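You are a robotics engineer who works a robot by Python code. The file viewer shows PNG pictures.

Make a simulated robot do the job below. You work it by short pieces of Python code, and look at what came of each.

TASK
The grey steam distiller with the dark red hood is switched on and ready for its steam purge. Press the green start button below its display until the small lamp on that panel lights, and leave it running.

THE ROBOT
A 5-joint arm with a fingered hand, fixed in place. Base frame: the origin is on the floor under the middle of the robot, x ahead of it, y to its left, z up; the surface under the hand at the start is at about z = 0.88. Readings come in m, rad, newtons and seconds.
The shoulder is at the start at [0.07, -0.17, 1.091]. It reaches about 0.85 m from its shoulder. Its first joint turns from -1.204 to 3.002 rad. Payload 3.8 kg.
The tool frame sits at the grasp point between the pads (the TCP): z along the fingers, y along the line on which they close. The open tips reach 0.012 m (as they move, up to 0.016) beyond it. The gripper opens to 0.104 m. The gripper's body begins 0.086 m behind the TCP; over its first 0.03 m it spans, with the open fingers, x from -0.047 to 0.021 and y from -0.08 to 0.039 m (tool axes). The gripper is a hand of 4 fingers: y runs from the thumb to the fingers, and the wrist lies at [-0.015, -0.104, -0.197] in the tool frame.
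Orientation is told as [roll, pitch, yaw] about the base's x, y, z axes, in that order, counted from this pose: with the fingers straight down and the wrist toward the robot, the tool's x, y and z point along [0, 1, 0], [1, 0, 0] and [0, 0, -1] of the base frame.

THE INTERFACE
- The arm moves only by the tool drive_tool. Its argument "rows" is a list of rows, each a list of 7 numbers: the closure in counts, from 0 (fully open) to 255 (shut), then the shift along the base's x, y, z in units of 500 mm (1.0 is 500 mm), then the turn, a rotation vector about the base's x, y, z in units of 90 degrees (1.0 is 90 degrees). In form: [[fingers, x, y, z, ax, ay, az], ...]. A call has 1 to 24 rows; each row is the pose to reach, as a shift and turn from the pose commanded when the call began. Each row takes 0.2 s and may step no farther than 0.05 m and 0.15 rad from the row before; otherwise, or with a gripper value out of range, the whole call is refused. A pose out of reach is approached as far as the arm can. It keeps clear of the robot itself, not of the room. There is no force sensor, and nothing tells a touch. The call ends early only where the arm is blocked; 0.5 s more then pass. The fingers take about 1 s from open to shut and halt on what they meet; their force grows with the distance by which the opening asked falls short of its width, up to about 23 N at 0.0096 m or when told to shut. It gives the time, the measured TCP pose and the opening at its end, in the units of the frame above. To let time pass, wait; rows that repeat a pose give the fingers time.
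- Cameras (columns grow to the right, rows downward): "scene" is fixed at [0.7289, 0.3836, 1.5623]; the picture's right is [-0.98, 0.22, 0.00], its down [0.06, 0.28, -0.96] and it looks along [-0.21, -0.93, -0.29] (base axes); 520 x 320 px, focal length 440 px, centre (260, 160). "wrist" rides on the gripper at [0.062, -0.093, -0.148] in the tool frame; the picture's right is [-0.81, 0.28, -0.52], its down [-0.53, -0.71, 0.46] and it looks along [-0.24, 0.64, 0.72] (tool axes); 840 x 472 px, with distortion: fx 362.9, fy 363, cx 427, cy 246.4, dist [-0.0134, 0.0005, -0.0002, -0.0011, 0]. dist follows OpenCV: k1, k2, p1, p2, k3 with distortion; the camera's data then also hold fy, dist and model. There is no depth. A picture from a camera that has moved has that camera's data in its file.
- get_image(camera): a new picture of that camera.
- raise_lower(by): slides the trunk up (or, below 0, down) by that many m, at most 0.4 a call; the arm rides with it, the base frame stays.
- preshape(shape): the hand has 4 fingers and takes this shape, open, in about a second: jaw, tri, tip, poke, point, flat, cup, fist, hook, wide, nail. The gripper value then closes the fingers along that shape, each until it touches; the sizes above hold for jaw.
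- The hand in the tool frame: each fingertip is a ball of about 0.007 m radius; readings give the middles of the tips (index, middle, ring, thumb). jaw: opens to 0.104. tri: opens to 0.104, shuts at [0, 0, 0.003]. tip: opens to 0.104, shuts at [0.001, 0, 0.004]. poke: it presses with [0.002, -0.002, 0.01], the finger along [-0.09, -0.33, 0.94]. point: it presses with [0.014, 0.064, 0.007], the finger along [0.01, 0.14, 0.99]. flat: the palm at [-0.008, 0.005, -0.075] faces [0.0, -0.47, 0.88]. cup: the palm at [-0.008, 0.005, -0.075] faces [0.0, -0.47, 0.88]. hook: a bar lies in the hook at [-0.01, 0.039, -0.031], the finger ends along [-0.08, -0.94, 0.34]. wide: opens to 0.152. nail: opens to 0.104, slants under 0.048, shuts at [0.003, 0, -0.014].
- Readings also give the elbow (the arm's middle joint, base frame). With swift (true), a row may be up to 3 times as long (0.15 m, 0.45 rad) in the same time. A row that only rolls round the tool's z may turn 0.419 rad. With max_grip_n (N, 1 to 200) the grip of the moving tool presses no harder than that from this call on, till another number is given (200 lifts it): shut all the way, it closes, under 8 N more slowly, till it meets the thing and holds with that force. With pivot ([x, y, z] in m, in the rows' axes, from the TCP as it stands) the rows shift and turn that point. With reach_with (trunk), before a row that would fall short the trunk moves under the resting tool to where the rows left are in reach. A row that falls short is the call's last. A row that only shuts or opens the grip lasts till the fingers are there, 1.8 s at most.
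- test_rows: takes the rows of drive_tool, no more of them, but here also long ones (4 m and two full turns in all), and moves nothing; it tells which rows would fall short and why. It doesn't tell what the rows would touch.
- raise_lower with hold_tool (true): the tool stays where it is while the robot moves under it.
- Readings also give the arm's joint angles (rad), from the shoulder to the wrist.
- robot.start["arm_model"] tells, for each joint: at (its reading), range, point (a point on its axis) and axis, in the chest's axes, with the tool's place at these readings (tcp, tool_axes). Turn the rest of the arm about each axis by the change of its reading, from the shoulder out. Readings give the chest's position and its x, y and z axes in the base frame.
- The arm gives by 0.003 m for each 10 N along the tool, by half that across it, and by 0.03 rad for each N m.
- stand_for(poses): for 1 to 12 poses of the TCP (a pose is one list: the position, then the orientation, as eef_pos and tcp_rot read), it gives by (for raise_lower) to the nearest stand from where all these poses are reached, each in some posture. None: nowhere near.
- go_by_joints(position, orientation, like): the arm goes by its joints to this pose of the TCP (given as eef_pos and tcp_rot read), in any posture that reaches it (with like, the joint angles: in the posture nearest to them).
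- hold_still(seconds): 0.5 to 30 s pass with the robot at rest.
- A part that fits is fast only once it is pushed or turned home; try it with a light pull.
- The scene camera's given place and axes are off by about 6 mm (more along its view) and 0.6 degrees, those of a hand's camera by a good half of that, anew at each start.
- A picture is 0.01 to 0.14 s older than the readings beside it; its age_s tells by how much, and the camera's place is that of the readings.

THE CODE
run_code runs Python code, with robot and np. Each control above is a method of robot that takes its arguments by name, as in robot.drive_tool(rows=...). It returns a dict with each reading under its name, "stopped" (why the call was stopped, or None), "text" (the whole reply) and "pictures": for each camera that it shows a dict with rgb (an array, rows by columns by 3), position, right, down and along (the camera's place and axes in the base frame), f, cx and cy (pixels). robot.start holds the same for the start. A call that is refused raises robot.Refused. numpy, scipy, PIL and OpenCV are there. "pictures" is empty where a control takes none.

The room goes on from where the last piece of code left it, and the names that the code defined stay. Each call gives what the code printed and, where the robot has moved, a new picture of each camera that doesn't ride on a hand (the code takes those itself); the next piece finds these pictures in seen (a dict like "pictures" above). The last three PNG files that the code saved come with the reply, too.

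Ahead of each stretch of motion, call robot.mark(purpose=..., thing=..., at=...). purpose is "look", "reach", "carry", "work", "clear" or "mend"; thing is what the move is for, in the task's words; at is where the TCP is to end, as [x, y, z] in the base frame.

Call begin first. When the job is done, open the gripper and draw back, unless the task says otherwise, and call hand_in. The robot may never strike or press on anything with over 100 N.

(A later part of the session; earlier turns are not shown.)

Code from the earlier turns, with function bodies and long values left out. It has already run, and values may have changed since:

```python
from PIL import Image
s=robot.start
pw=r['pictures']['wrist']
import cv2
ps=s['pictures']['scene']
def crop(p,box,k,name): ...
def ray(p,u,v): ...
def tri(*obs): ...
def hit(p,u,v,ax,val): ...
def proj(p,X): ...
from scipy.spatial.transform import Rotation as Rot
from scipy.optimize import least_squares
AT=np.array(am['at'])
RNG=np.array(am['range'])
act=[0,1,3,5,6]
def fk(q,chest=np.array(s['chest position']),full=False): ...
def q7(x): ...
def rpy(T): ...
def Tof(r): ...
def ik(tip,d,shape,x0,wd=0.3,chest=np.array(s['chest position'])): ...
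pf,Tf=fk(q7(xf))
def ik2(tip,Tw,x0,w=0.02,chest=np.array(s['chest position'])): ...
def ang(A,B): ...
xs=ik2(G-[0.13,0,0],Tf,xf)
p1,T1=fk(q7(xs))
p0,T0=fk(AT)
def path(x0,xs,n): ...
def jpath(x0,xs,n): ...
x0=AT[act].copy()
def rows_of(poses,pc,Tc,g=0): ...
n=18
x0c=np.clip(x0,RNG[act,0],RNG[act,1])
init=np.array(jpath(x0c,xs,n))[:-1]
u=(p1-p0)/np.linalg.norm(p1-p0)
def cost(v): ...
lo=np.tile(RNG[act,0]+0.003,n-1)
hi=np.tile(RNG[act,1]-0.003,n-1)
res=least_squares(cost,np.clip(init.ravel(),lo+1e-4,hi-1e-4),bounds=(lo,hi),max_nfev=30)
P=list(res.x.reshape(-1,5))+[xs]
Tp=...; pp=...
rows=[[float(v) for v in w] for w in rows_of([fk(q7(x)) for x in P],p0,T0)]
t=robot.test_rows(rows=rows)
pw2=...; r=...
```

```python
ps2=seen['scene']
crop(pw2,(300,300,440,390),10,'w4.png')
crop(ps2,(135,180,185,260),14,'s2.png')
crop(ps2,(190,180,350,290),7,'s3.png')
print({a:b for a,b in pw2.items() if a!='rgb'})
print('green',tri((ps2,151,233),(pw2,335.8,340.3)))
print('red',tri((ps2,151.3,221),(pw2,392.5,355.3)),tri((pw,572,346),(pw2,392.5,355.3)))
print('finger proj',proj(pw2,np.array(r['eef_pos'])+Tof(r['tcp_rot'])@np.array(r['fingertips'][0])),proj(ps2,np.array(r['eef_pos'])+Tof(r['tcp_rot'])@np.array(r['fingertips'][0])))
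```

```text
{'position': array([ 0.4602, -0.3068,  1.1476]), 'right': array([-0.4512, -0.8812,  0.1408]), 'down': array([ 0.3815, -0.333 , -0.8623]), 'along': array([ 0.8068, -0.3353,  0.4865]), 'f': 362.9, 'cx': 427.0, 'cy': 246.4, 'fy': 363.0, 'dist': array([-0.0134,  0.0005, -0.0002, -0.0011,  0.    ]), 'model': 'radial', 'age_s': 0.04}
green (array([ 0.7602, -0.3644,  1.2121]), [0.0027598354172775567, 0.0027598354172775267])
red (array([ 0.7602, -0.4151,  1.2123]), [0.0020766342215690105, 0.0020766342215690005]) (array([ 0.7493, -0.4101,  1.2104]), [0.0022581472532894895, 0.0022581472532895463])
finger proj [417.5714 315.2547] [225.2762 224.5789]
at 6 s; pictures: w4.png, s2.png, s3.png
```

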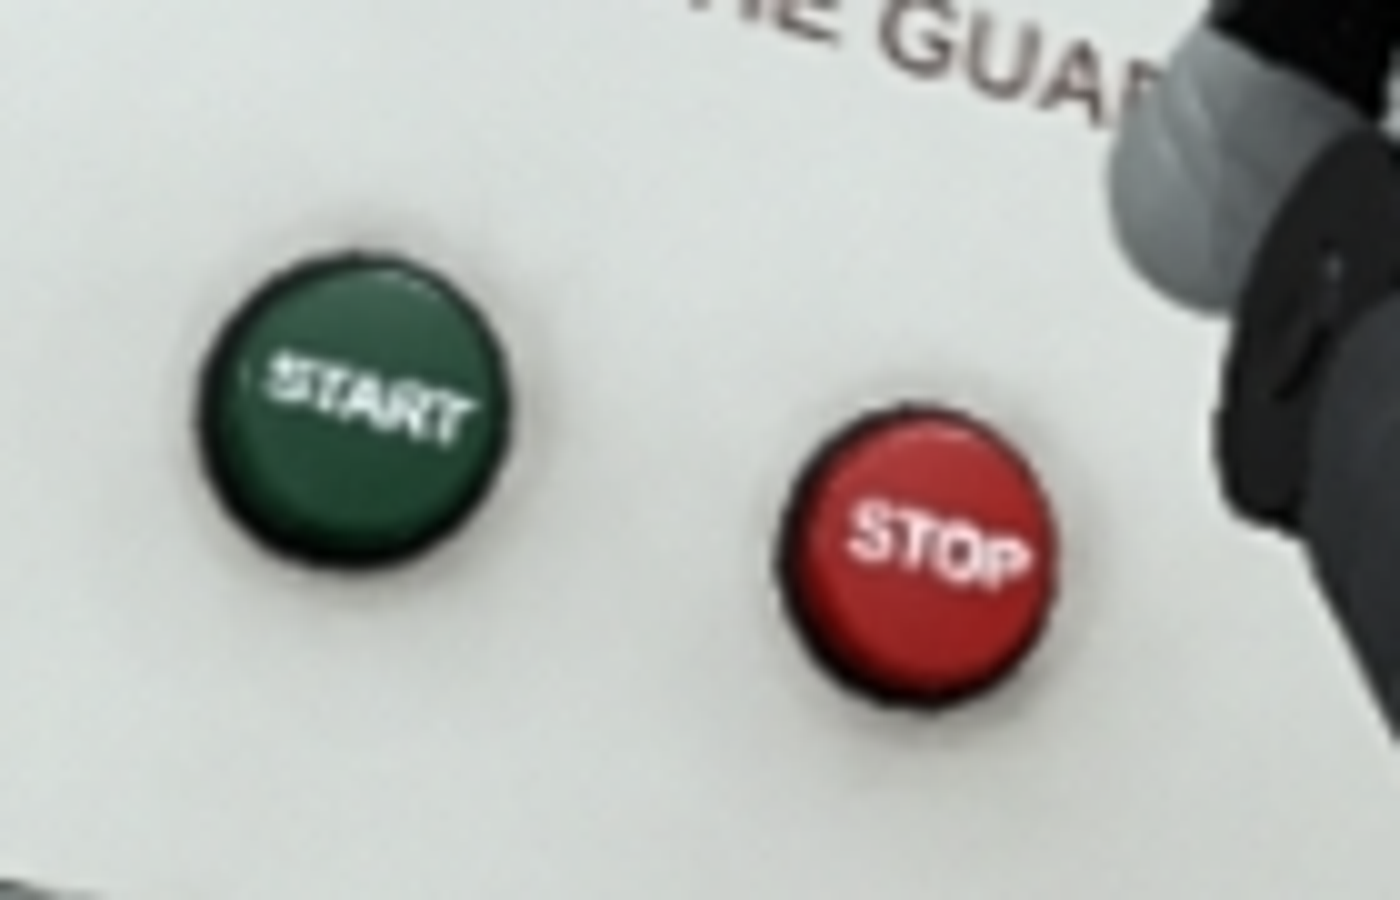

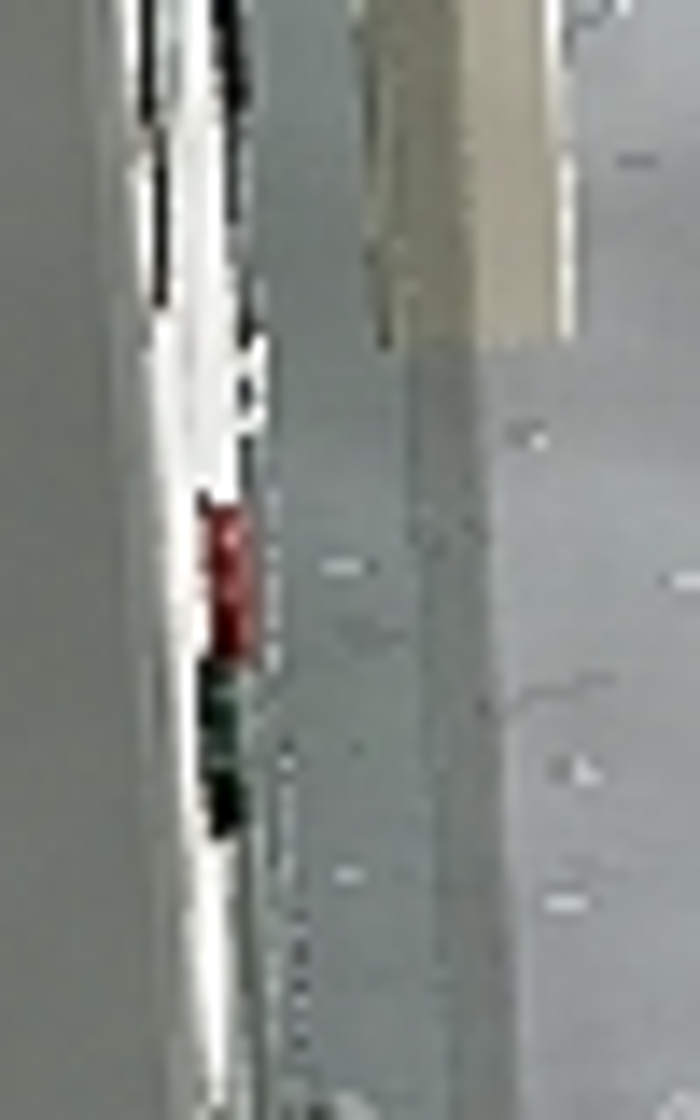

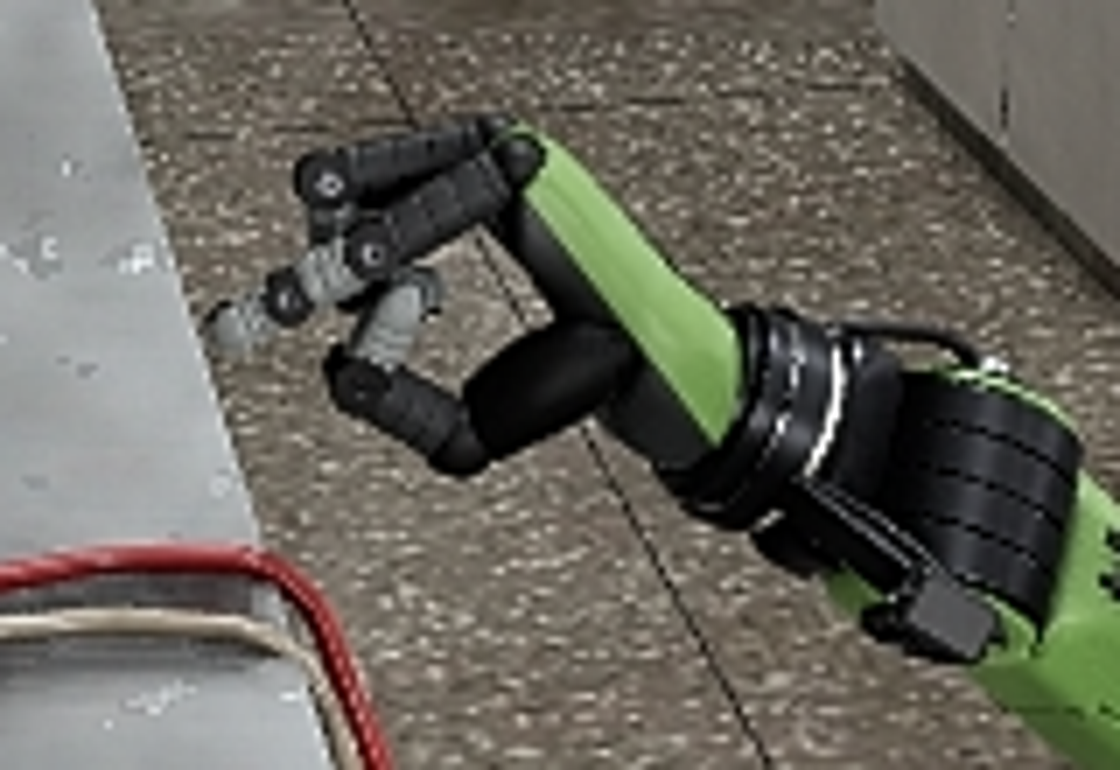

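```python
from PIL import ImageDraw
def overlay(p,pts,box,k,name,rad=0.007):
    im=Image.fromarray(p['rgb']).crop(box); im=im.resize((im.width*k,im.height*k),Image.BICUBIC);d=ImageDraw.Draw(im)
    for X in pts:
        u,v=proj(p,X);z=(np.array(X)-p['position'])@p['along'];rr=rad*p['f']/z*k
        u=(u-box[0])*k;v=(v-box[1])*k;d.ellipse([u-rr,v-rr,u+rr,v+rr],outline=(255,255,0))
    im.save(name)
def tips(r): return [np.array(r['eef_pos'])+Tof(r['tcp_rot'])@np.array(f) for f in r['fingertips']]
overlay(pw,tips(s),(340,190,520,472),4,'o1.png')
overlay(pw2,tips(r),(380,240,500,370),8,'o2.png')
overlay(ps,tips(s),(210,150,350,220),9,'o3.png')
r_stand=r
```

```text
at 6 s; pictures: o1.png, o2.png, o3.png
```

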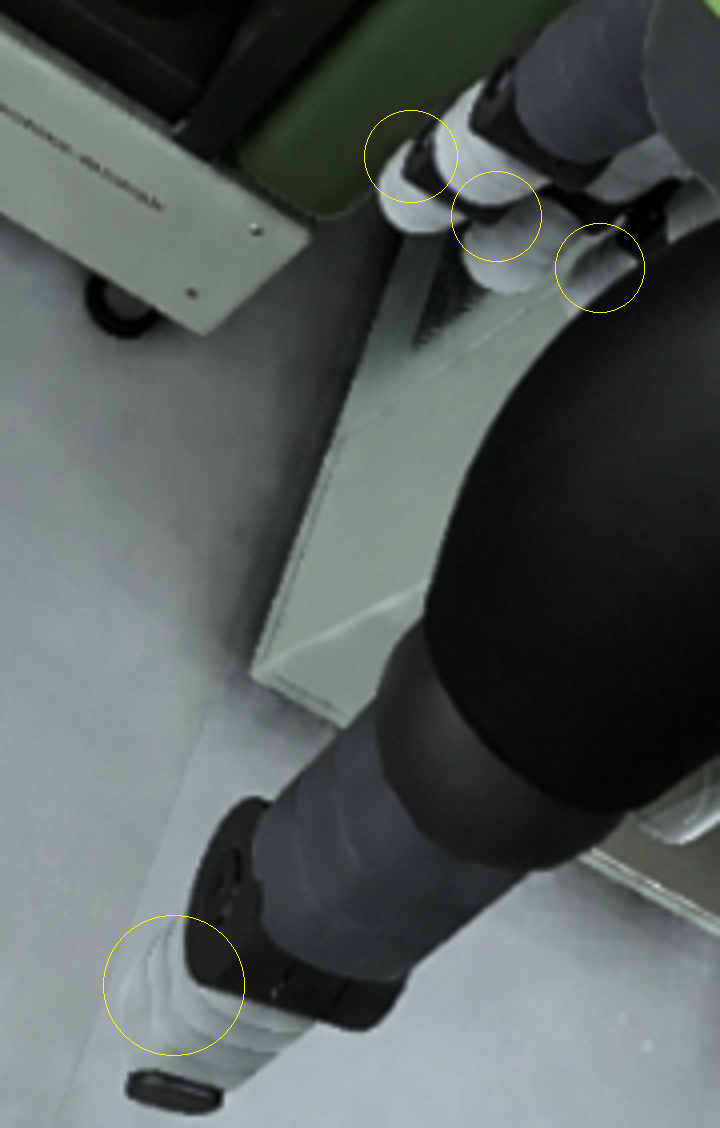

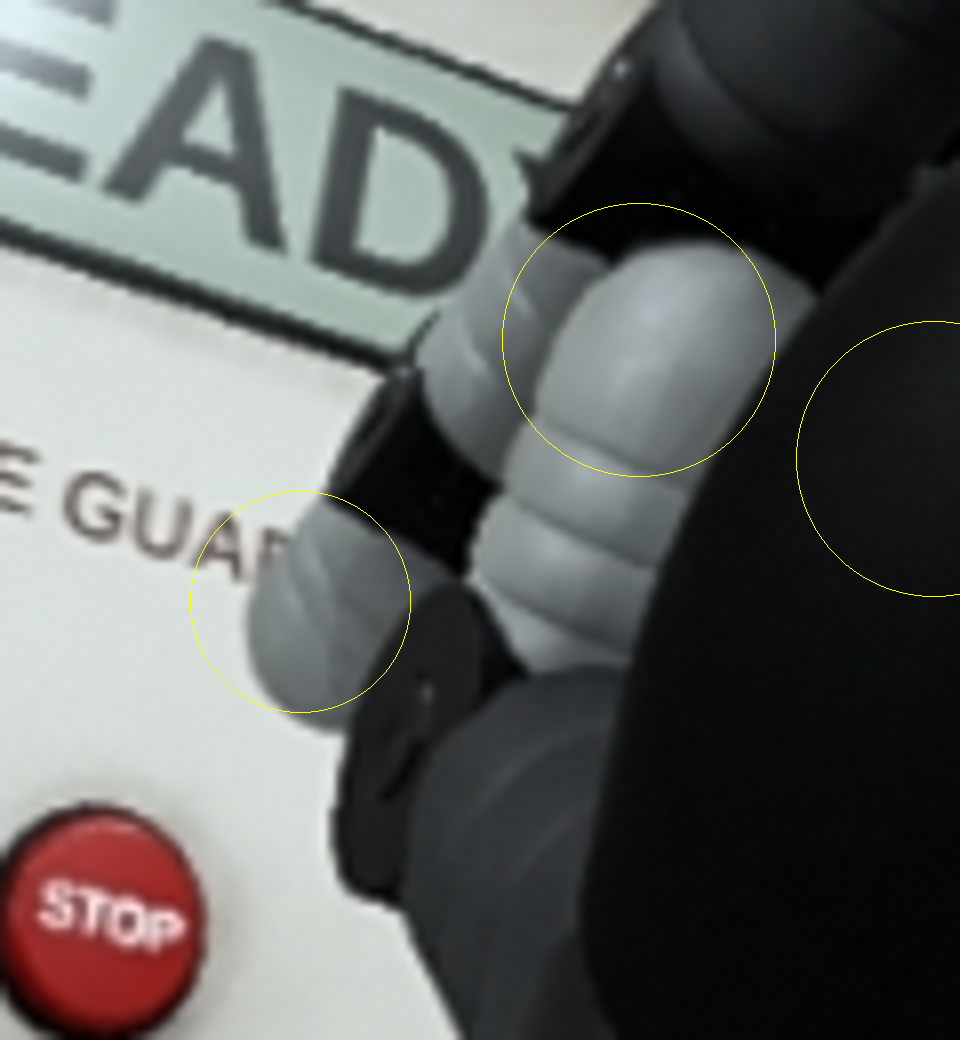

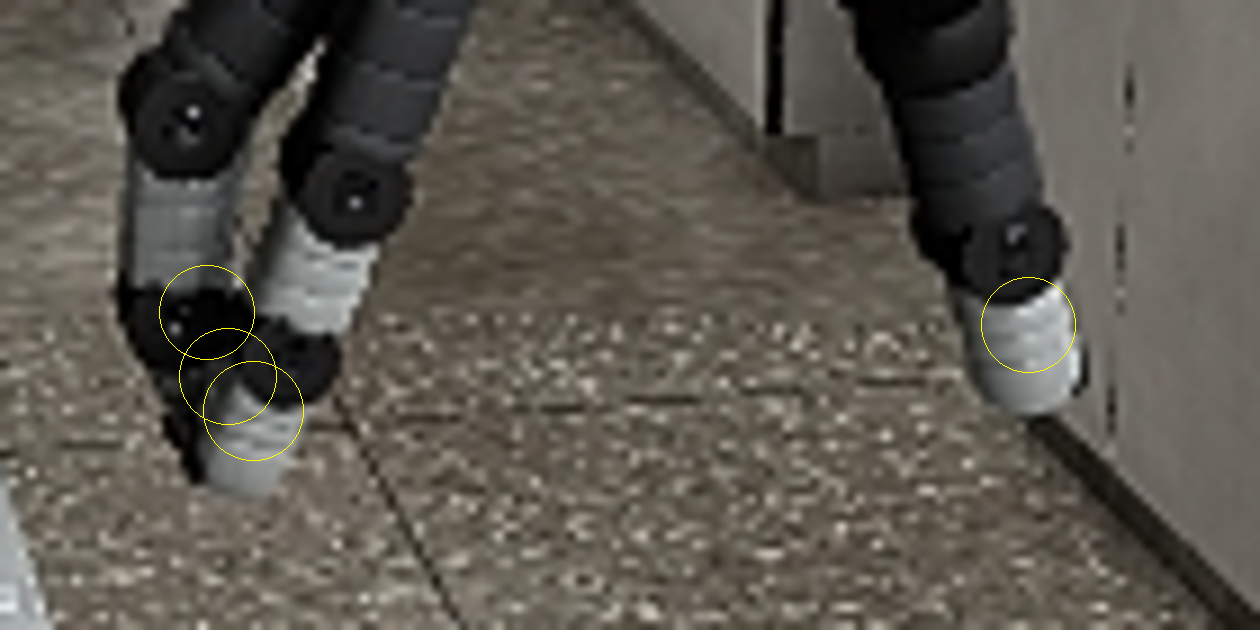

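```python
Gc,e=tri((ps2,151.5+1.5,233.5-3),(pw2,337-4,339.5-5));print(Gc,e)
tp=np.array([0.0016,-0.0005,0.010])
def line(xa,tipa,tipb,n,ease=True):
    out=[];x=xa
    for i in range(1,n+1):
        u=i/n;a=(1-np.cos(np.pi*u))/2*0.6+0.4*u if ease else u
        x=ik2(tipa+(tipb-tipa)*a,Tf,x,w=0.005);out.append(x)
    return out
xcur=xs.copy();pcur,Tcur=fk(q7(xcur))
bias=np.array(r_stand['eef_pos'])-pcur;print('bias',bias)
goal=Gc-[0.032,0,0]
L=line(xcur,pcur+Tcur@tp,goal,6)
poses=[fk(q7(x)) for x in L]
rows=[[float(v) for v in w] for w in rows_of(poses,pcur,Tcur)]
t=robot.test_rows(rows=rows);print(t['text'])
if 'every row is in reach' in t['text']:
    robot.mark(purpose='reach',thing='green start button',at=[float(v) for v in poses[-1][0]])
    r=robot.drive_tool(rows=rows);print(r['text'])
    xcur=L[-1];pcur,Tcur=poses[-1];print(pcur,xcur)
    pw3=robot.get_image(camera='wrist')['pictures']['wrist']
    Image.fromarray(pw3['rgb']).resize((1680,944),Image.BICUBIC).save('w5.png')
    ps3=robot.get_image(camera='scene')['pictures']['scene']
    crop(ps3,(135,180,225,260),12,'s4.png')
```

```text
[ 0.7567 -0.361   1.2166] [0.001251152139450433, 0.0012511521394504104]
bias [ 0.0007  0.0003 -0.002 ]
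every row is in reach
fingertips at the last pose, as now bent (base frame): [[0.719, -0.362, 1.217], [0.669, -0.373, 1.21], [0.661, -0.388, 1.203], [0.675, -0.359, 1.214]]
t: 7.5
eef_pos: [0.7158, -0.3652, 1.2141]
tcp_rot: [1.577, -1.336, -1.556]
finger_gap: 0.0
shape: poke
fingertips: [[0.0016, 0.0007, 0.0031], [-0.0088, -0.0037, -0.0471], [-0.0256, -0.0066, -0.055], [0.006, -0.0025, -0.0409]]
joint angles: [0.841, 0.534, 0.0, 1.553, 0.0, -0.225, 0.723]
elbow: [0.3059, -0.3416, 0.9203]
joints allow a turn about the tool's z of: [0.0, 0.0]
trunk travel left (down, up): [-0.544, 0.396]
chest position: [-0.0009, 0.0008, 1.0919]
chest axes: [[1.0, 0.0, 0.0], [0.0, 1.0, 0.0003], [0.0, -0.0003, 1.0]]
[ 0.7148 -0.3629  1.2167] [ 0.8437  0.5309  1.5557 -0.2308  0.7221]
at 7 s; pictures: scene, w5.png, s4.png
```

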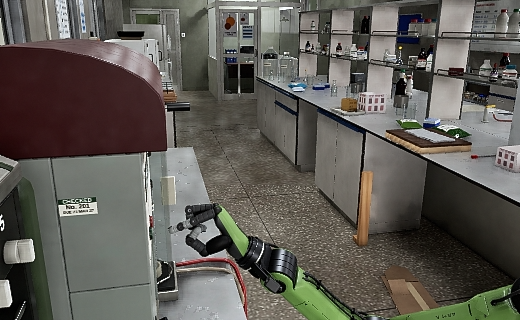

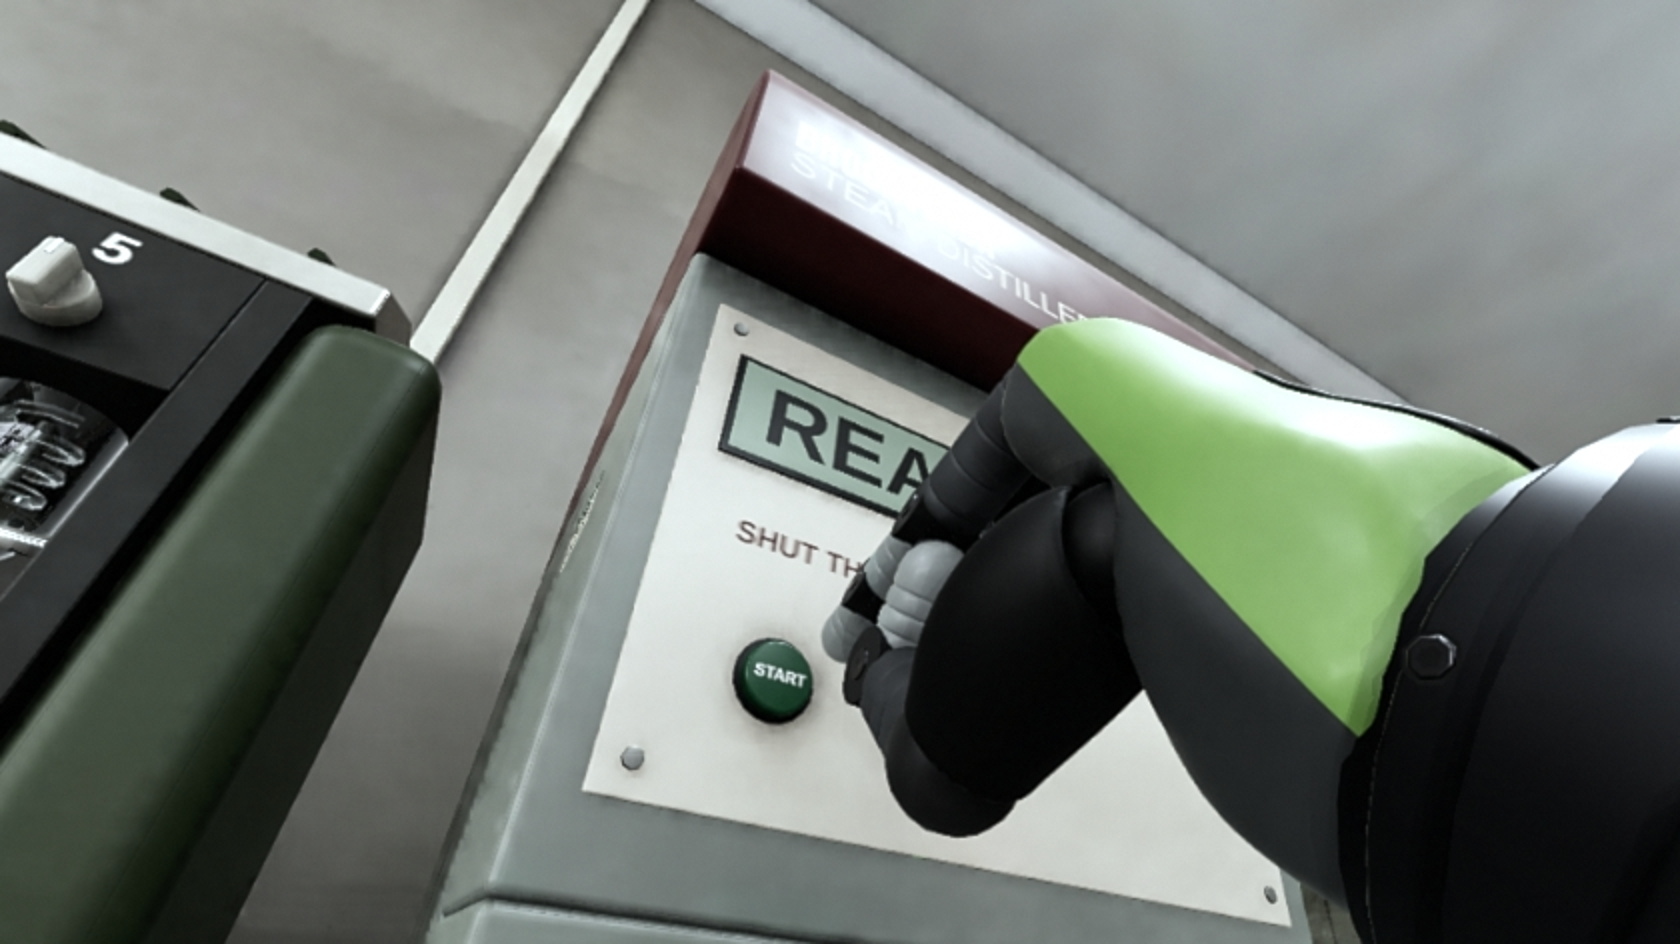

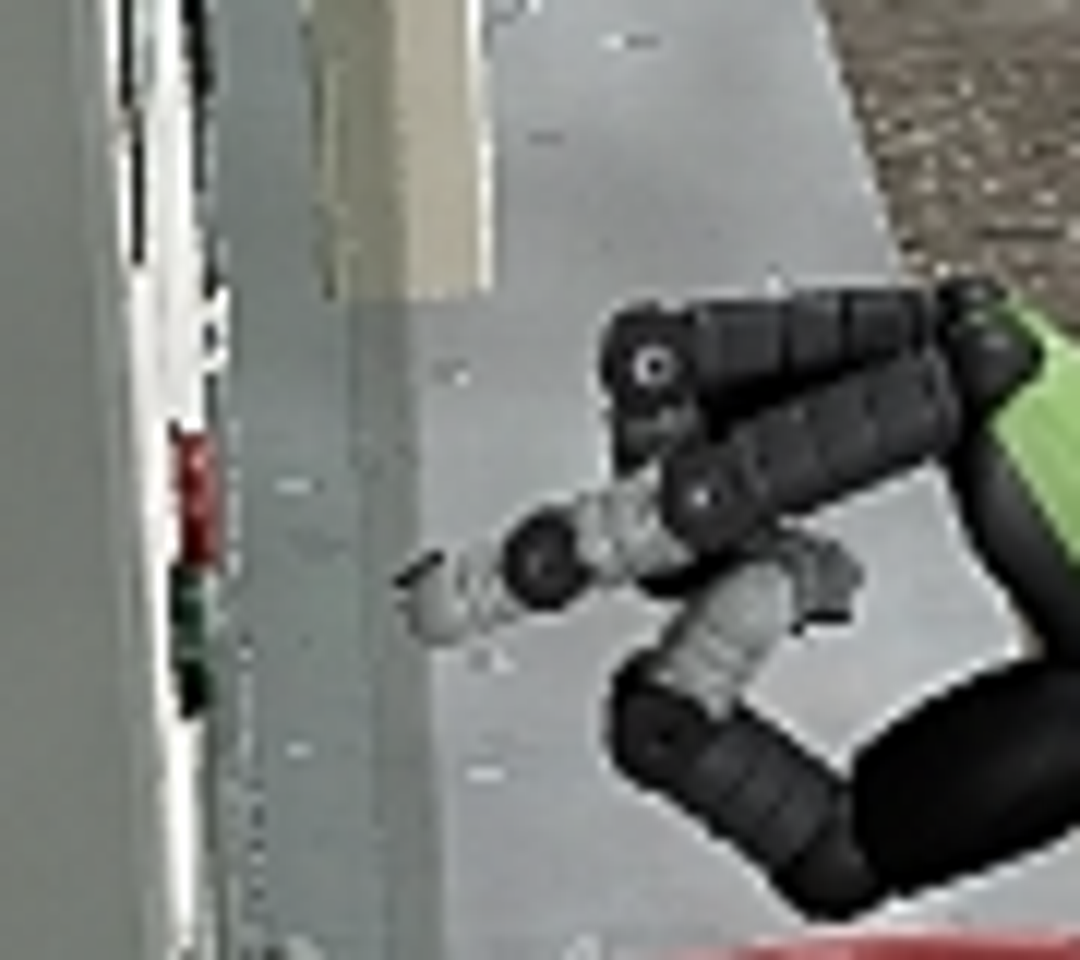

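```python
tb=tips(r)[0];print('tip ball',tb,'scene proj',proj(ps3,tb),'obs',(135+443/12,180+600/12),'wrist proj',proj(pw3,tb))
off=np.array([135+443/12,180+600/12])-proj(ps3,tb)
sg=np.array([135+208/12,180+640/12])-off
print(tri((ps3,*sg),(pw3,389.7-5,337.3-5)))
print(tri((ps3,*sg),(pw3,389.7-5,337.3-5),(pw2,337-4,339.5-4)))
print(tri((pw3,389.7-5,337.3-5),(pw2,337-4,339.5-4)))
print(hit(pw3,389.7-5,337.3-5,0,0.755),hit(pw3,389.7,337.3,0,0.755))
print('lamp guess',hit(ps3,135+213/12-off[0],180+330/12-off[1],2,1.214))
crop(pw3,(350,290,450,380),10,'w6.png')
```

```text
tip ball [ 0.7189 -0.3637  1.2152] scene proj [174.6013 227.8715] obs (171.91666666666666, 230.0) wrist proj [416.8109 318.1679]
(array([ 0.7528, -0.3599,  1.2156]), [0.001635891318486346, 0.0016358913184865195])
(array([ 0.7529, -0.3605,  1.2157]), [0.0019282024988649085, 0.0014074926765581368, 0.0006981274657183373])
(array([ 0.7508, -0.3604,  1.216 ]), [0.0005011532124657626, 0.0005011532124658635])
[ 0.755  -0.3617  1.2181] [ 0.755  -0.3653  1.216 ]
lamp guess [ 0.7531 -0.4833  1.214 ]
at 7 s; pictures: w6.png
```

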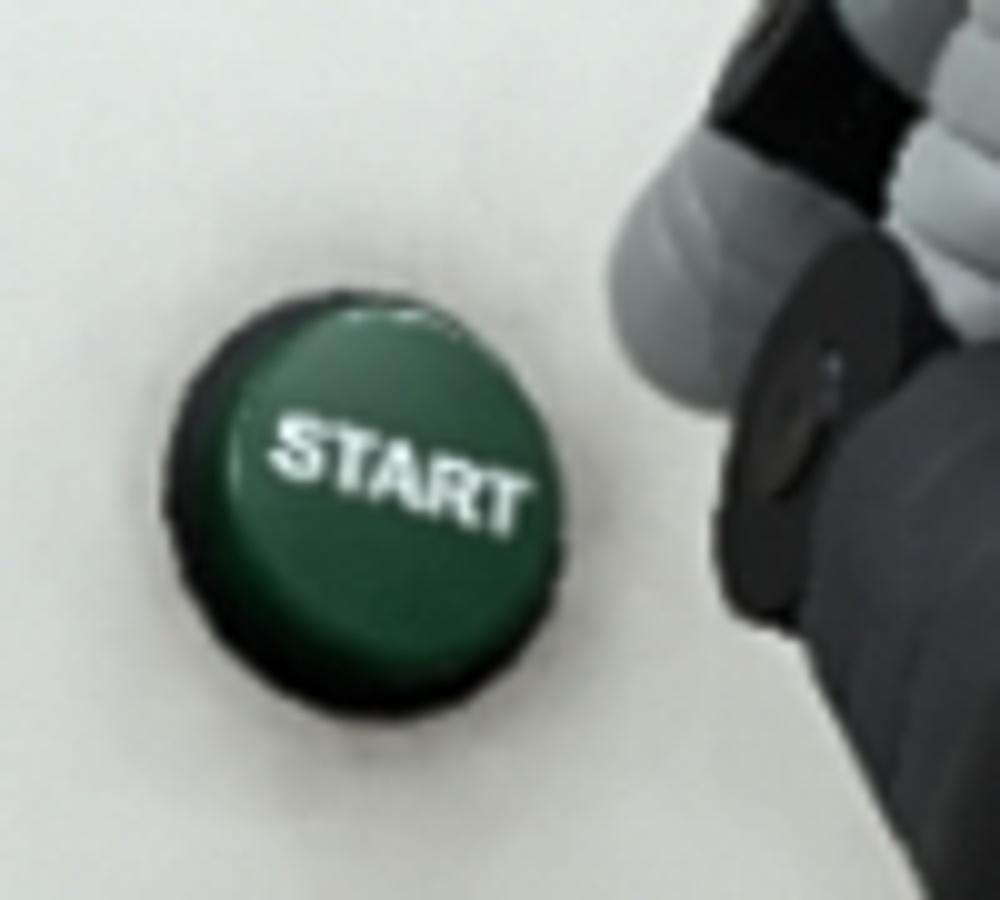

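```python
tip0=pcur+Tcur@tp
ds=[[0.010,0.0015,-0.0004],[0.019,0.0027,-0.0008],[0.025,0.003,-0.001],[0.029,0.003,-0.001],[0.032,0.003,-0.001]]
L=[];x=xcur
for d in ds:
    x=ik2(tip0+d,Tf,x,w=0.005);L.append(x)
poses=[fk(q7(x)) for x in L]
rows=[[float(v) for v in w] for w in rows_of(poses,pcur,Tcur)]
robot.mark(purpose='work',thing='green start button',at=[float(v) for v in poses[-1][0]])
r=robot.drive_tool(rows=rows);print(r['text'])
xcur=L[-1];pcur,Tcur=poses[-1];print(pcur,xcur,tips(r)[0])
pw4=robot.get_image(camera='wrist')['pictures']['wrist']
Image.fromarray(pw4['rgb']).resize((1680,944),Image.BICUBIC).save('w7.png')
ps4=robot.get_image(camera='scene')['pictures']['scene']
crop(ps4,(135,180,225,260),12,'s5.png')
```

```text
t: 9.0
eef_pos: [0.7469, -0.3606, 1.2159]
tcp_rot: [1.618, -1.328, -1.604]
finger_gap: 0.0
shape: poke
fingertips: [[0.0017, 0.0002, 0.0038], [-0.0088, -0.0037, -0.0471], [-0.0256, -0.0066, -0.055], [0.006, -0.0025, -0.0409]]
joint angles: [0.923, 0.456, 0.0, 1.407, 0.0, -0.148, 0.639]
elbow: [0.3326, -0.3183, 0.9309]
joints allow a turn about the tool's z of: [0.0, 0.0]
trunk travel left (down, up): [-0.544, 0.396]
chest position: [-0.001, -0.0017, 1.0904]
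chest axes: [[1.0, -0.0003, 0.0009], [0.0003, 1.0, 0.0003], [-0.0009, -0.0003, 1.0]]
[ 0.7467 -0.3598  1.2156] [ 0.922   0.4561  1.4035 -0.1454  0.64  ] [ 0.7507 -0.359   1.2165]
at 9 s; pictures: scene, w7.png, s5.png
```

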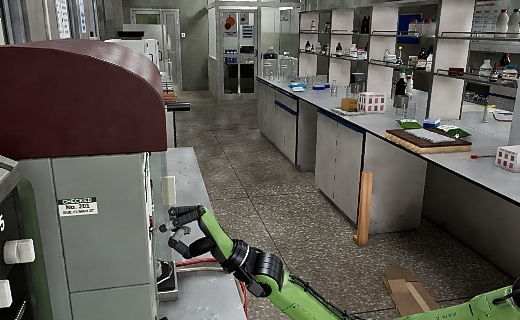

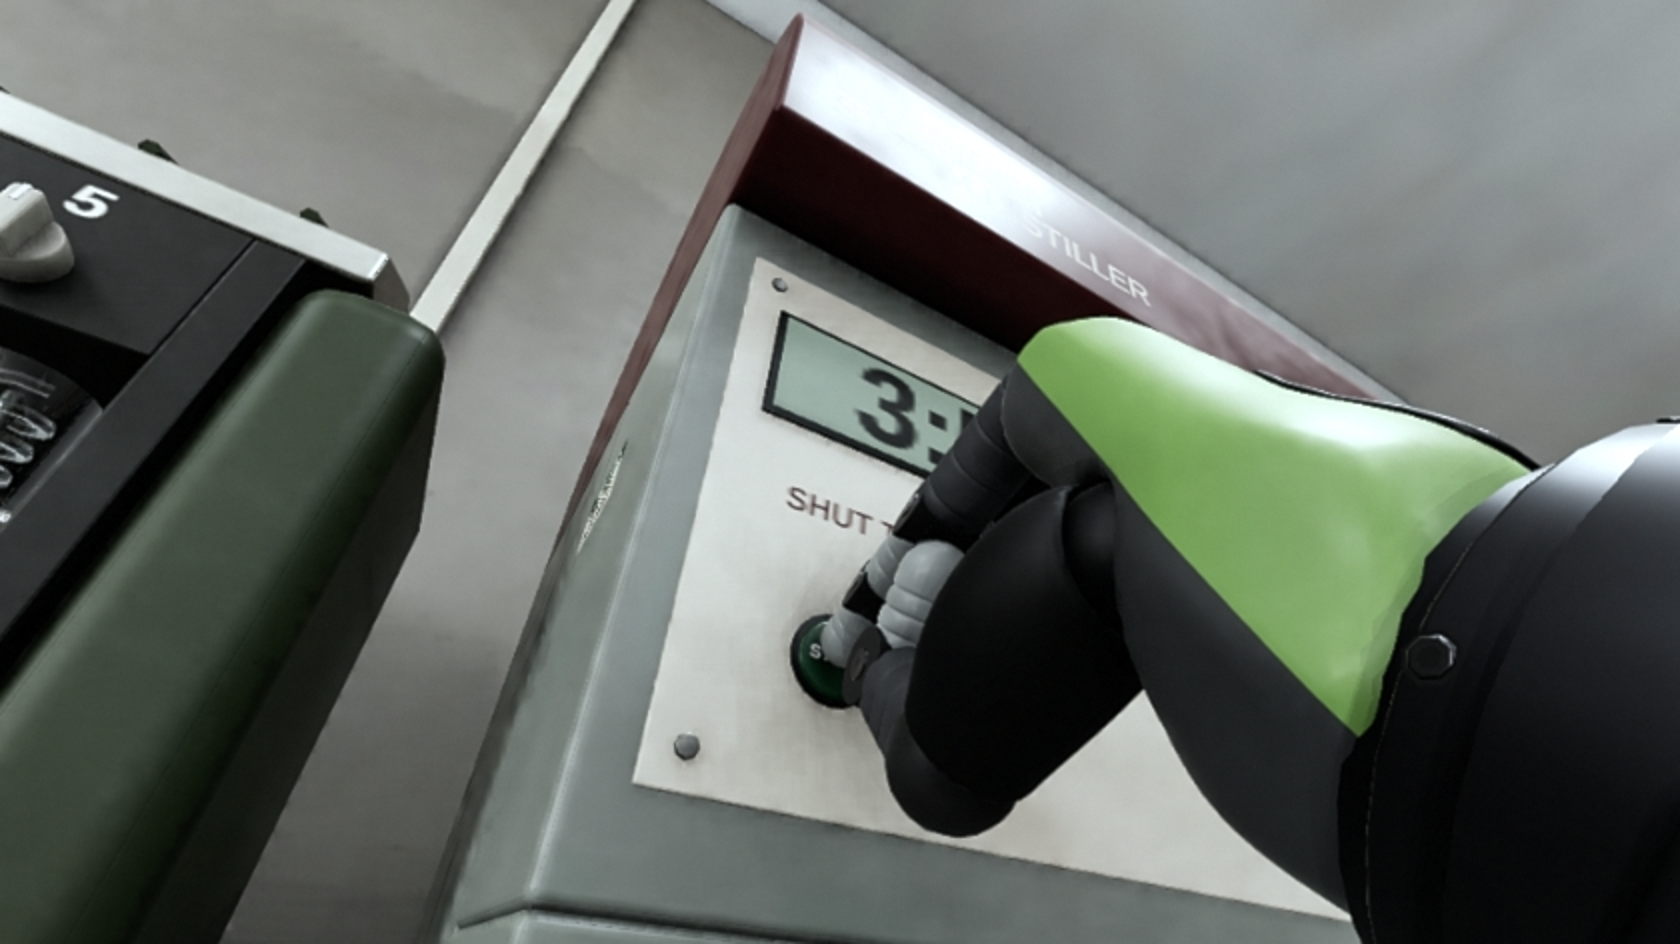

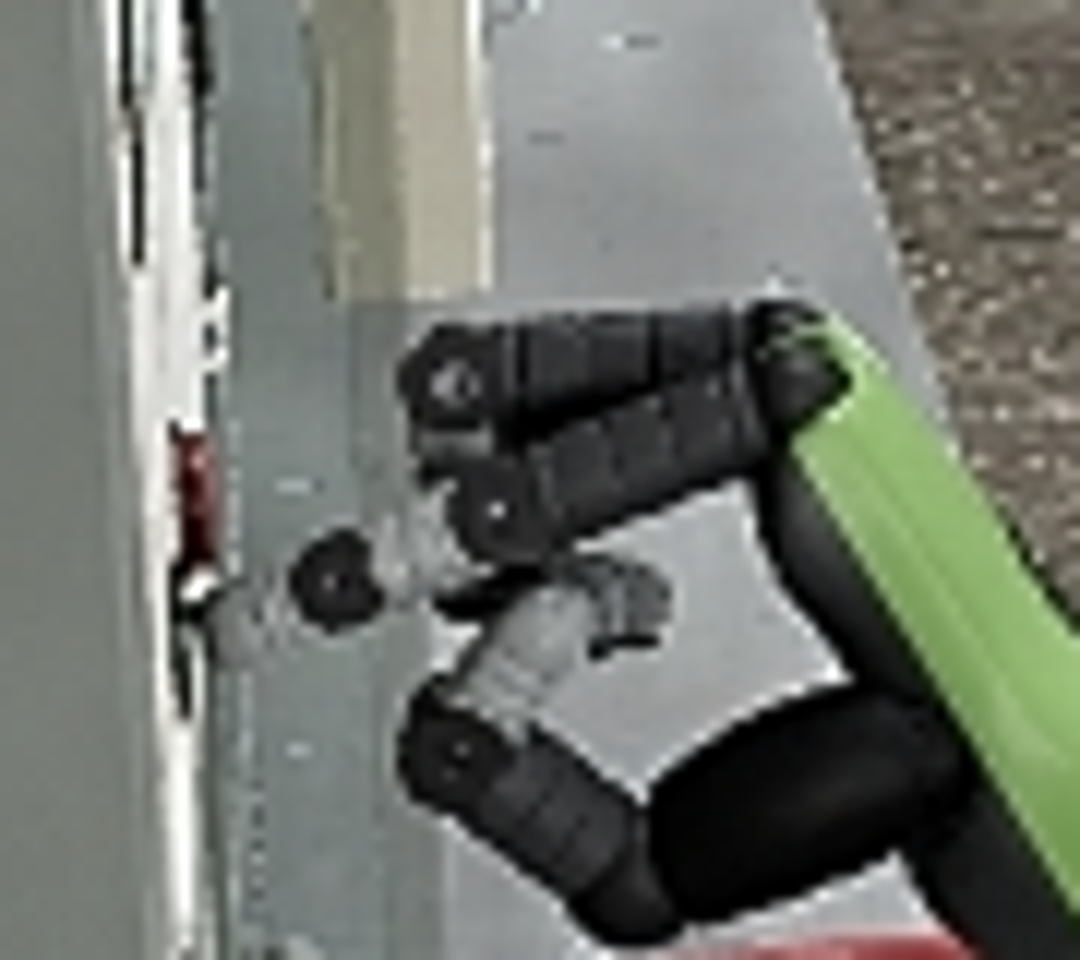

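```python
a=Image.fromarray(ps3['rgb']).crop((140,150,170,245)).resize((300,950),Image.BICUBIC);b=Image.fromarray(ps4['rgb']).crop((140,150,170,245)).resize((300,950),Image.BICUBIC)
im=Image.new('RGB',(600,950));im.paste(a,(0,0));im.paste(b,(300,0));im.save('cmp.png')
C=[hit(pw2,u-4,v-4,0,0.76) for u,v in [(262,380),(549,439),(329,186)]];C.append(C[1]+C[2]-C[0]);print(C)
Tm=Tof(r_stand['tcp_rot']);pm=np.array(r_stand['eef_pos'])
def camat(p,T):
    Rr=T@Tm.T;c={k:v for k,v in pw2.items() if k!='rgb'}
    c['position']=p+Rr@(pw2['position']-pm)
    for k in('right','down','along'):c[k]=Rr@pw2[k]
    return c
lamp=np.array([0.755,-0.483,1.214])
for tipg in ([0.62,-0.42,1.21],[0.62,-0.46,1.21],[0.60,-0.46,1.21],[0.60,-0.50,1.21]):
  for d in ([1,0,-0.35],[1,-0.2,-0.35],[1,-0.35,-0.35]):
    x,e=ik(np.array(tipg),d,'poke',xs);p,T,pts=fk(q7(x),full=True);c=camat(p,T)
    print(tipg,d,x,round(e,4),'el',pts[3],'lamp',proj(c,lamp).round(),'TR',proj(c,C[3]).round(),'BR',proj(c,C[1]).round(),'BL',proj(c,C[0]).round())
```

```text
[array([ 0.76  , -0.318 ,  1.1766]), array([ 0.76  , -0.5855,  1.1762]), array([ 0.76  , -0.3166,  1.3553]), array([ 0.76  , -0.5841,  1.3549])]
[0.62, -0.42, 1.21] [1, 0, -0.35] [0.5235 1.1177 1.6324 0.1838 1.065 ] 0.0 el [ 0.169  -0.4737  0.9782] lamp [417. 426.] TR [548. 354.] BR [503. 547.] BL [209. 351.]
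[0.62, -0.42, 1.21] [1, -0.2, -0.35] [0.5019 1.1474 1.7185 0.0496 0.8944] 0.0 el [ 0.1622 -0.4779  0.984 ] lamp [389. 421.] TR [528. 375.] BR [449. 555.] BL [200. 307.]
[0.62, -0.42, 1.21] [1, -0.35, -0.35] [ 0.4978  1.1474  1.7872 -0.0779  0.7702] 0.0 el [ 0.1617 -0.4779  0.9837] lamp [370. 411.] TR [510. 382.] BR [413. 548.] BL [196. 276.]
[0.62, -0.46, 1.21] [1, 0, -0.35] [0.5416 1.1442 1.5052 0.2889 1.106 ] 0.0 el [ 0.1669 -0.4775  0.987 ] lamp [375. 397.] TR [515. 330.] BR [461. 515.] BL [160. 323.]
[0.62, -0.46, 1.21] [1, -0.2, -0.35] [0.5091 1.1876 1.5852 0.1815 0.9338] 0.0 el [ 0.1568 -0.4833  0.9957] lamp [354. 386.] TR [503. 350.] BR [414. 521.] BL [162. 268.]
[0.62, -0.46, 1.21] [1, -0.35, -0.35] [0.4904 1.2111 1.6521 0.0733 0.8185] 0.0 el [ 0.1515 -0.4862  1.0006] lamp [342. 374.] TR [492. 358.] BR [382. 513.] BL [168. 230.]
[0.6, -0.46, 1.21] [1, 0, -0.35] [0.4937 1.2425 1.4694 0.4513 1.1019] 0.0 el [ 0.147  -0.4898  1.0097] lamp [374. 412.] TR [525. 363.] BR [446. 543.] BL [192. 319.]
[0.6, -0.46, 1.21] [1, -0.2, -0.35] [0.438  1.3276 1.5506 0.3506 0.9511] 0.0 el [ 0.1306 -0.4979  1.0306] lamp [356. 397.] TR [513. 385.] BR [395. 542.] BL [204. 267.]
[0.6, -0.46, 1.21] [1, -0.35, -0.35] [0.394  1.3984 1.6156 0.2551 0.8618] 0.0 el [ 0.1188 -0.5029  1.0497] lamp [347. 382.] TR [503. 396.] BR [363. 529.] BL [219. 232.]
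[0.6, -0.5, 1.21] [1, 0, -0.35] [0.5263 1.2343 1.3524 0.5065 1.1437] 0.0 el [ 0.151  -0.4889  1.01  ] lamp [334. 379.] TR [486. 329.] BR [407. 499.] BL [141. 295.]
[0.6, -0.5, 1.21] [1, -0.2, -0.35] [0.4697 1.3097 1.4278 0.4255 0.9783] 0.0 el [ 0.1352 -0.4964  1.0274] lamp [323. 358.] TR [482. 345.] BR [365. 492.] BL [161. 233.]
[0.6, -0.5, 1.21] [1, -0.35, -0.35] [0.4218 1.3768 1.4892 0.3457 0.8781] 0.0 el [ 0.1229 -0.5015  1.0445] lamp [320. 340.] TR [478. 354.] BR [340. 478.] BL [185. 193.]
at 9 s; pictures: cmp.png
```

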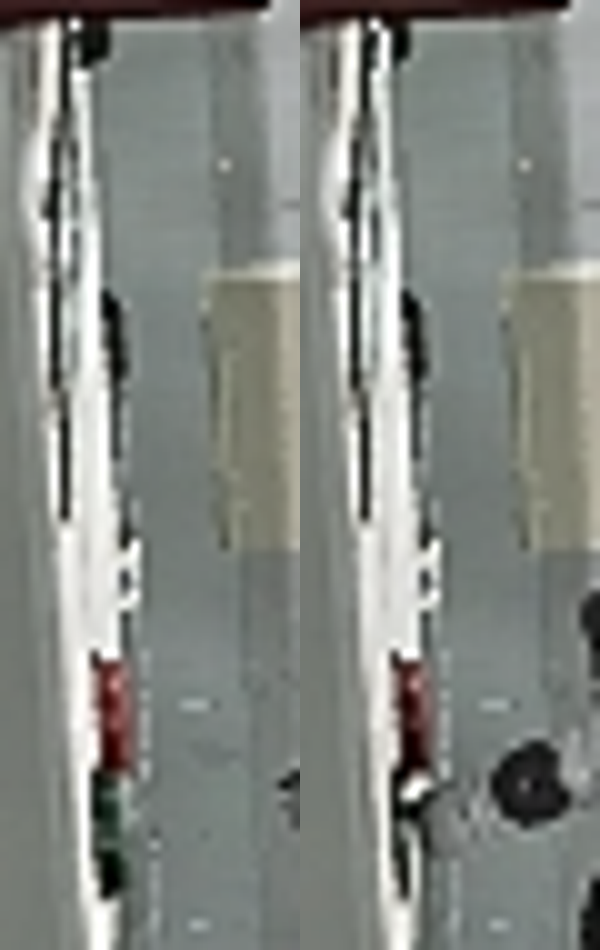

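```python
print([hit(ps4,148.5-off[0],154-off[1],1,y) for y in(-0.5,-0.53,-0.56)])
poly=np.array([(510,180),(525,163),(555,158),(630,186),(705,205),(770,232),(900,200),(900,600),(672,600),(665,450),(610,405),(505,402),(490,417),(455,412),(443,385),(422,345),(411,318),(430,285),(450,255),(470,228)],np.float32)
def free(c,X):
    u,v=proj(c,X);return min(-cv2.pointPolygonTest(poly,(float(u),float(v)),True),u,v,840-u,472-v)
targets=[np.array(t) for t in([0.757,-0.555,1.31],[0.757,-0.52,1.32],[0.757,-0.45,1.31],[0.757,-0.483,1.214],[0.757,-0.36,1.215],[0.757,-0.555,1.27])]
out=[]
for tx in (0.64,0.60):
 for ty in (-0.40,-0.45,-0.50,-0.55):
  for tz in (1.21,1.26,1.31):
   for dy in (0,-0.25,-0.5):
    for dz in (-0.35,-0.7,-1.1):
        x,e=ik(np.array([tx,ty,tz]),[1,dy,dz],'poke',xs)
        if e>1e-3: continue
        p,T=fk(q7(x));c=camat(p,T);m=min(free(c,t) for t in targets)
        if m>12: out.append((np.linalg.norm(x-xcur)+2*np.linalg.norm(p-pcur),m,(tx,ty,tz,dy,dz),x))
out.sort(key=lambda a:a[0])
for o in out[:12]:print(o)
```

```text
[array([ 0.7542, -0.5   ,  1.3238]), array([ 0.755 , -0.53  ,  1.3157]), array([ 0.7559, -0.56  ,  1.3076])]
(np.float64(0.9380528186199668), 24.02706137112985, (0.64, -0.45, 1.26, -0.5, -0.35), array([ 0.7435,  0.9174,  1.7409, -0.3305,  0.5732]))
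(np.float64(0.9775908262167535), 38.768749922316076, (0.64, -0.5, 1.26, -0.5, -0.35), array([ 0.7437,  0.9942,  1.6017, -0.1984,  0.6586]))
(np.float64(1.0433967488565243), 25.37946578201415, (0.64, -0.5, 1.26, -0.25, -0.35), array([ 0.7374,  1.0121,  1.5543, -0.1278,  0.918 ]))
(np.float64(1.1757411041864816), 39.27468693386944, (0.64, -0.5, 1.21, -0.5, -0.7), array([ 0.6939,  0.9782,  1.7435, -0.5902,  0.7953]))
(np.float64(1.1891792086738275), 46.22695061832733, (0.64, -0.55, 1.21, -0.5, -0.35), array([0.6347, 1.0925, 1.404 , 0.1074, 0.7019]))
(np.float64(1.2664388840945502), 48.05713099944433, (0.64, -0.55, 1.21, -0.25, -0.35), array([0.6572, 1.078 , 1.3268, 0.2072, 0.9288]))
(np.float64(1.3000904990775861), 51.31184512525715, (0.64, -0.5, 1.21, -0.25, -0.7), array([ 0.7145,  0.9651,  1.751 , -0.6895,  1.0353]))
(np.float64(1.353203567949341), 39.079176597146414, (0.6, -0.45, 1.26, -0.5, -0.35), array([ 0.5599,  1.2462,  1.8197, -0.2293,  0.8024]))
(np.float64(1.3868749644103164), np.float64(32.67031192259901), (0.64, -0.5, 1.21, -0.5, -1.1), array([ 0.8964,  0.8086,  1.7677, -1.0357,  0.688 ]))
(np.float64(1.3946191708393845), 20.962260580073846, (0.64, -0.45, 1.21, -0.5, -1.1), array([ 0.9   ,  0.7265,  1.8699, -1.1062,  0.5854]))
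(np.float64(1.4031717721845072), 20.800730192340712, (0.6, -0.45, 1.26, -0.25, -0.35), array([ 0.548 ,  1.2745,  1.7071, -0.0019,  1.0083]))
(np.float64(1.4034723170931946), 46.251466577384754, (0.64, -0.55, 1.21, 0, -0.35), array([0.6762, 1.0625, 1.2766, 0.237 , 1.203 ]))
at 9 s; pictures: none, as the robot has not moved
```

```python
xe,e=ik(np.array([0.625,-0.49,1.26]),[1,-0.5,-0.35],'poke',xs);pe,Te=fk(q7(xe))
tip0=pcur+Tcur@tp
xa=ik2(tip0-[0.06,0,0],Tf,xcur,w=0.005)
n=10;L=[]
for i in range(1,n+1):
    u=i/n;a=(1-np.cos(np.pi*u))/2*0.6+0.4*u
    L.append((1-a)**2*xcur+2*a*(1-a)*xa+a*a*xe)
poses=[fk(q7(x)) for x in L];pp,Tp=pcur,Tcur
for p,T in poses: print(p+T@tp,np.linalg.norm(p-pp).round(3),ang(T,Tp));pp,Tp=p,T
rows=[[float(v) for v in w] for w in rows_of(poses,pcur,Tcur)]
t=robot.test_rows(rows=rows);print(t['text'])
if 'every row is in reach' in t['text']:
    robot.mark(purpose='clear',thing='green start button',at=[float(v) for v in pe])
    r=robot.drive_tool(rows=rows);print(r['text'])
    xcur=L[-1];pcur,Tcur=poses[-1]
    pw5=robot.get_image(camera='wrist')['pictures']['wrist']
    Image.fromarray(pw5['rgb']).resize((1680,944),Image.BICUBIC).save('w8.png')
```

```text
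[ 0.7502 -0.3603  1.2157] 0.007 0.003
[ 0.7403 -0.3651  1.2159] 0.011 0.009
[ 0.7273 -0.3738  1.2164] 0.016 0.023
[ 0.7121 -0.3868  1.2179] 0.02 0.043
[ 0.6955 -0.404   1.2211] 0.024 0.065
[ 0.6784 -0.424   1.2266] 0.027 0.085
[ 0.6617 -0.4449  1.2346] 0.027 0.098
[ 0.6464 -0.4641  1.2442] 0.026 0.098
[ 0.6338 -0.4796  1.2539] 0.022 0.085
[ 0.625  -0.49    1.2616] 0.015 0.061
every row is in reach
fingertips at the last pose, as now bent (base frame): [[0.619, -0.489, 1.261], [0.568, -0.486, 1.26], [0.556, -0.499, 1.261], [0.578, -0.473, 1.257]]
t: 11.5
eef_pos: [0.618, -0.489, 1.2598]
tcp_rot: [-1.565, -1.333, 1.275]
finger_gap: 0.0
shape: poke
fingertips: [[0.002, 0.0014, 0.0031], [-0.0088, -0.0037, -0.0471], [-0.0256, -0.0066, -0.055], [0.006, -0.0025, -0.0409]]
joint angles: [0.677, 1.079, 0.0, 1.667, 0.0, -0.202, 0.714]
elbow: [0.1934, -0.4674, 0.9843]
joints allow a turn about the tool's z of: [0.0, 0.0]
trunk travel left (down, up): [-0.544, 0.396]
chest position: [-0.0008, -0.0004, 1.0908]
chest axes: [[1.0, 0.0, -0.0001], [0.0, 1.0, 0.0002], [0.0001, -0.0002, 1.0]]
at 11 s; pictures: scene, w8.png
```

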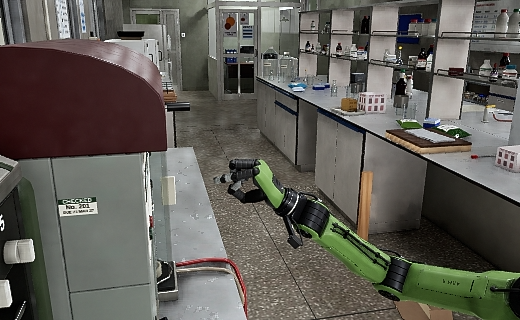

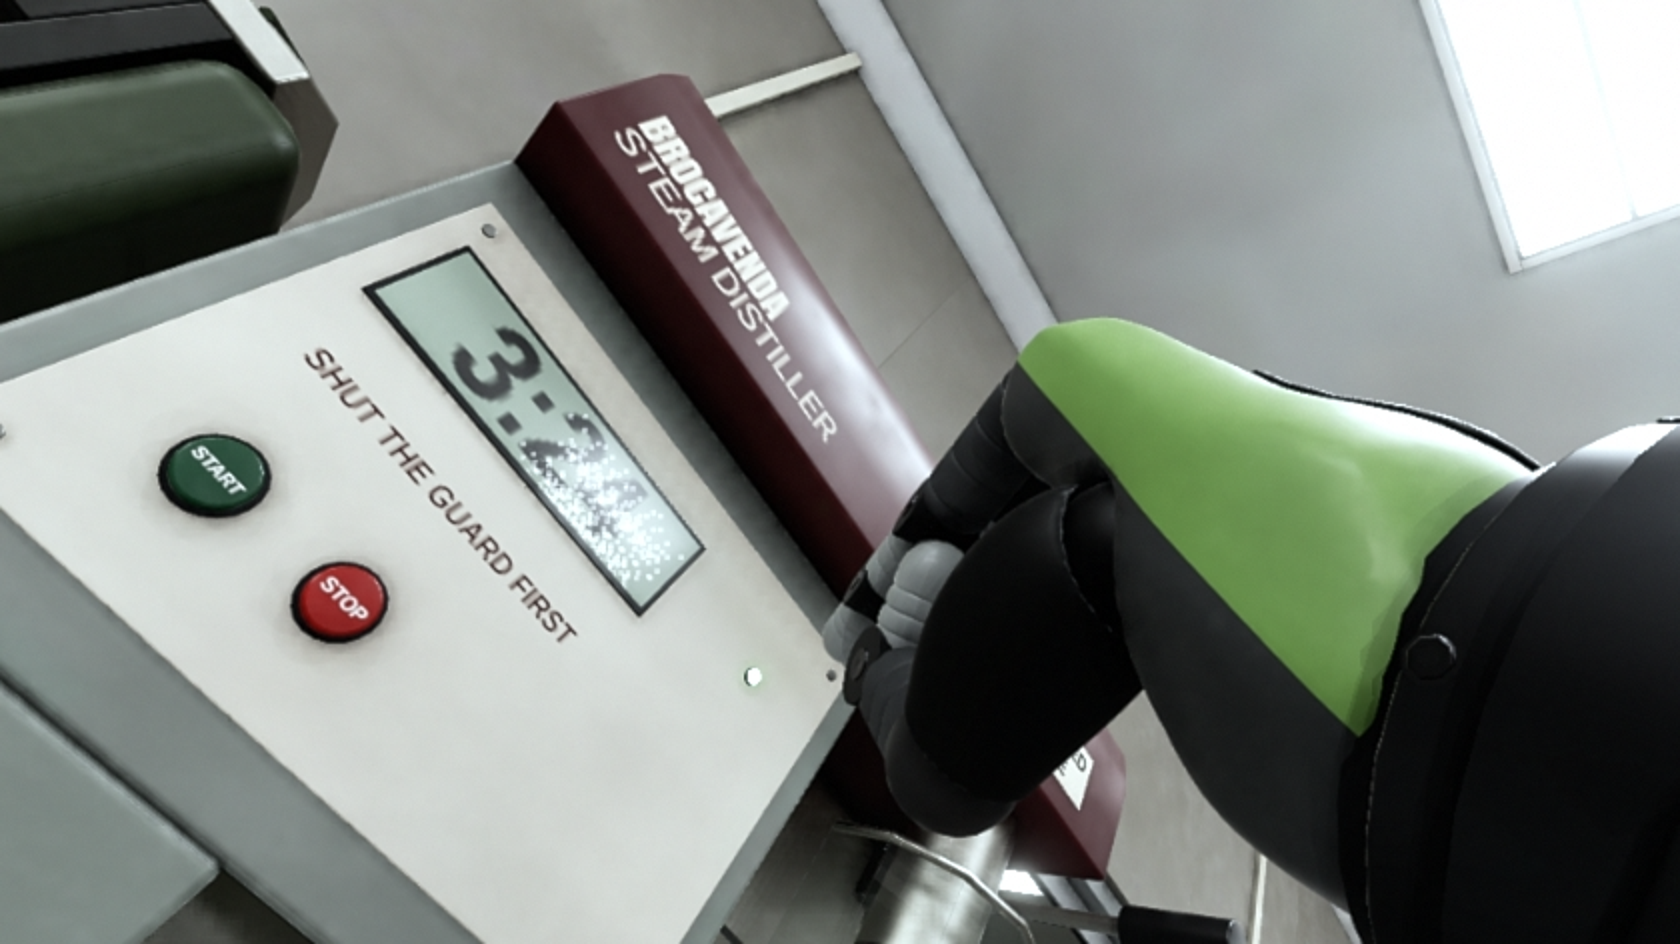

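Request:
hand_in()

```text
Handed in.
```

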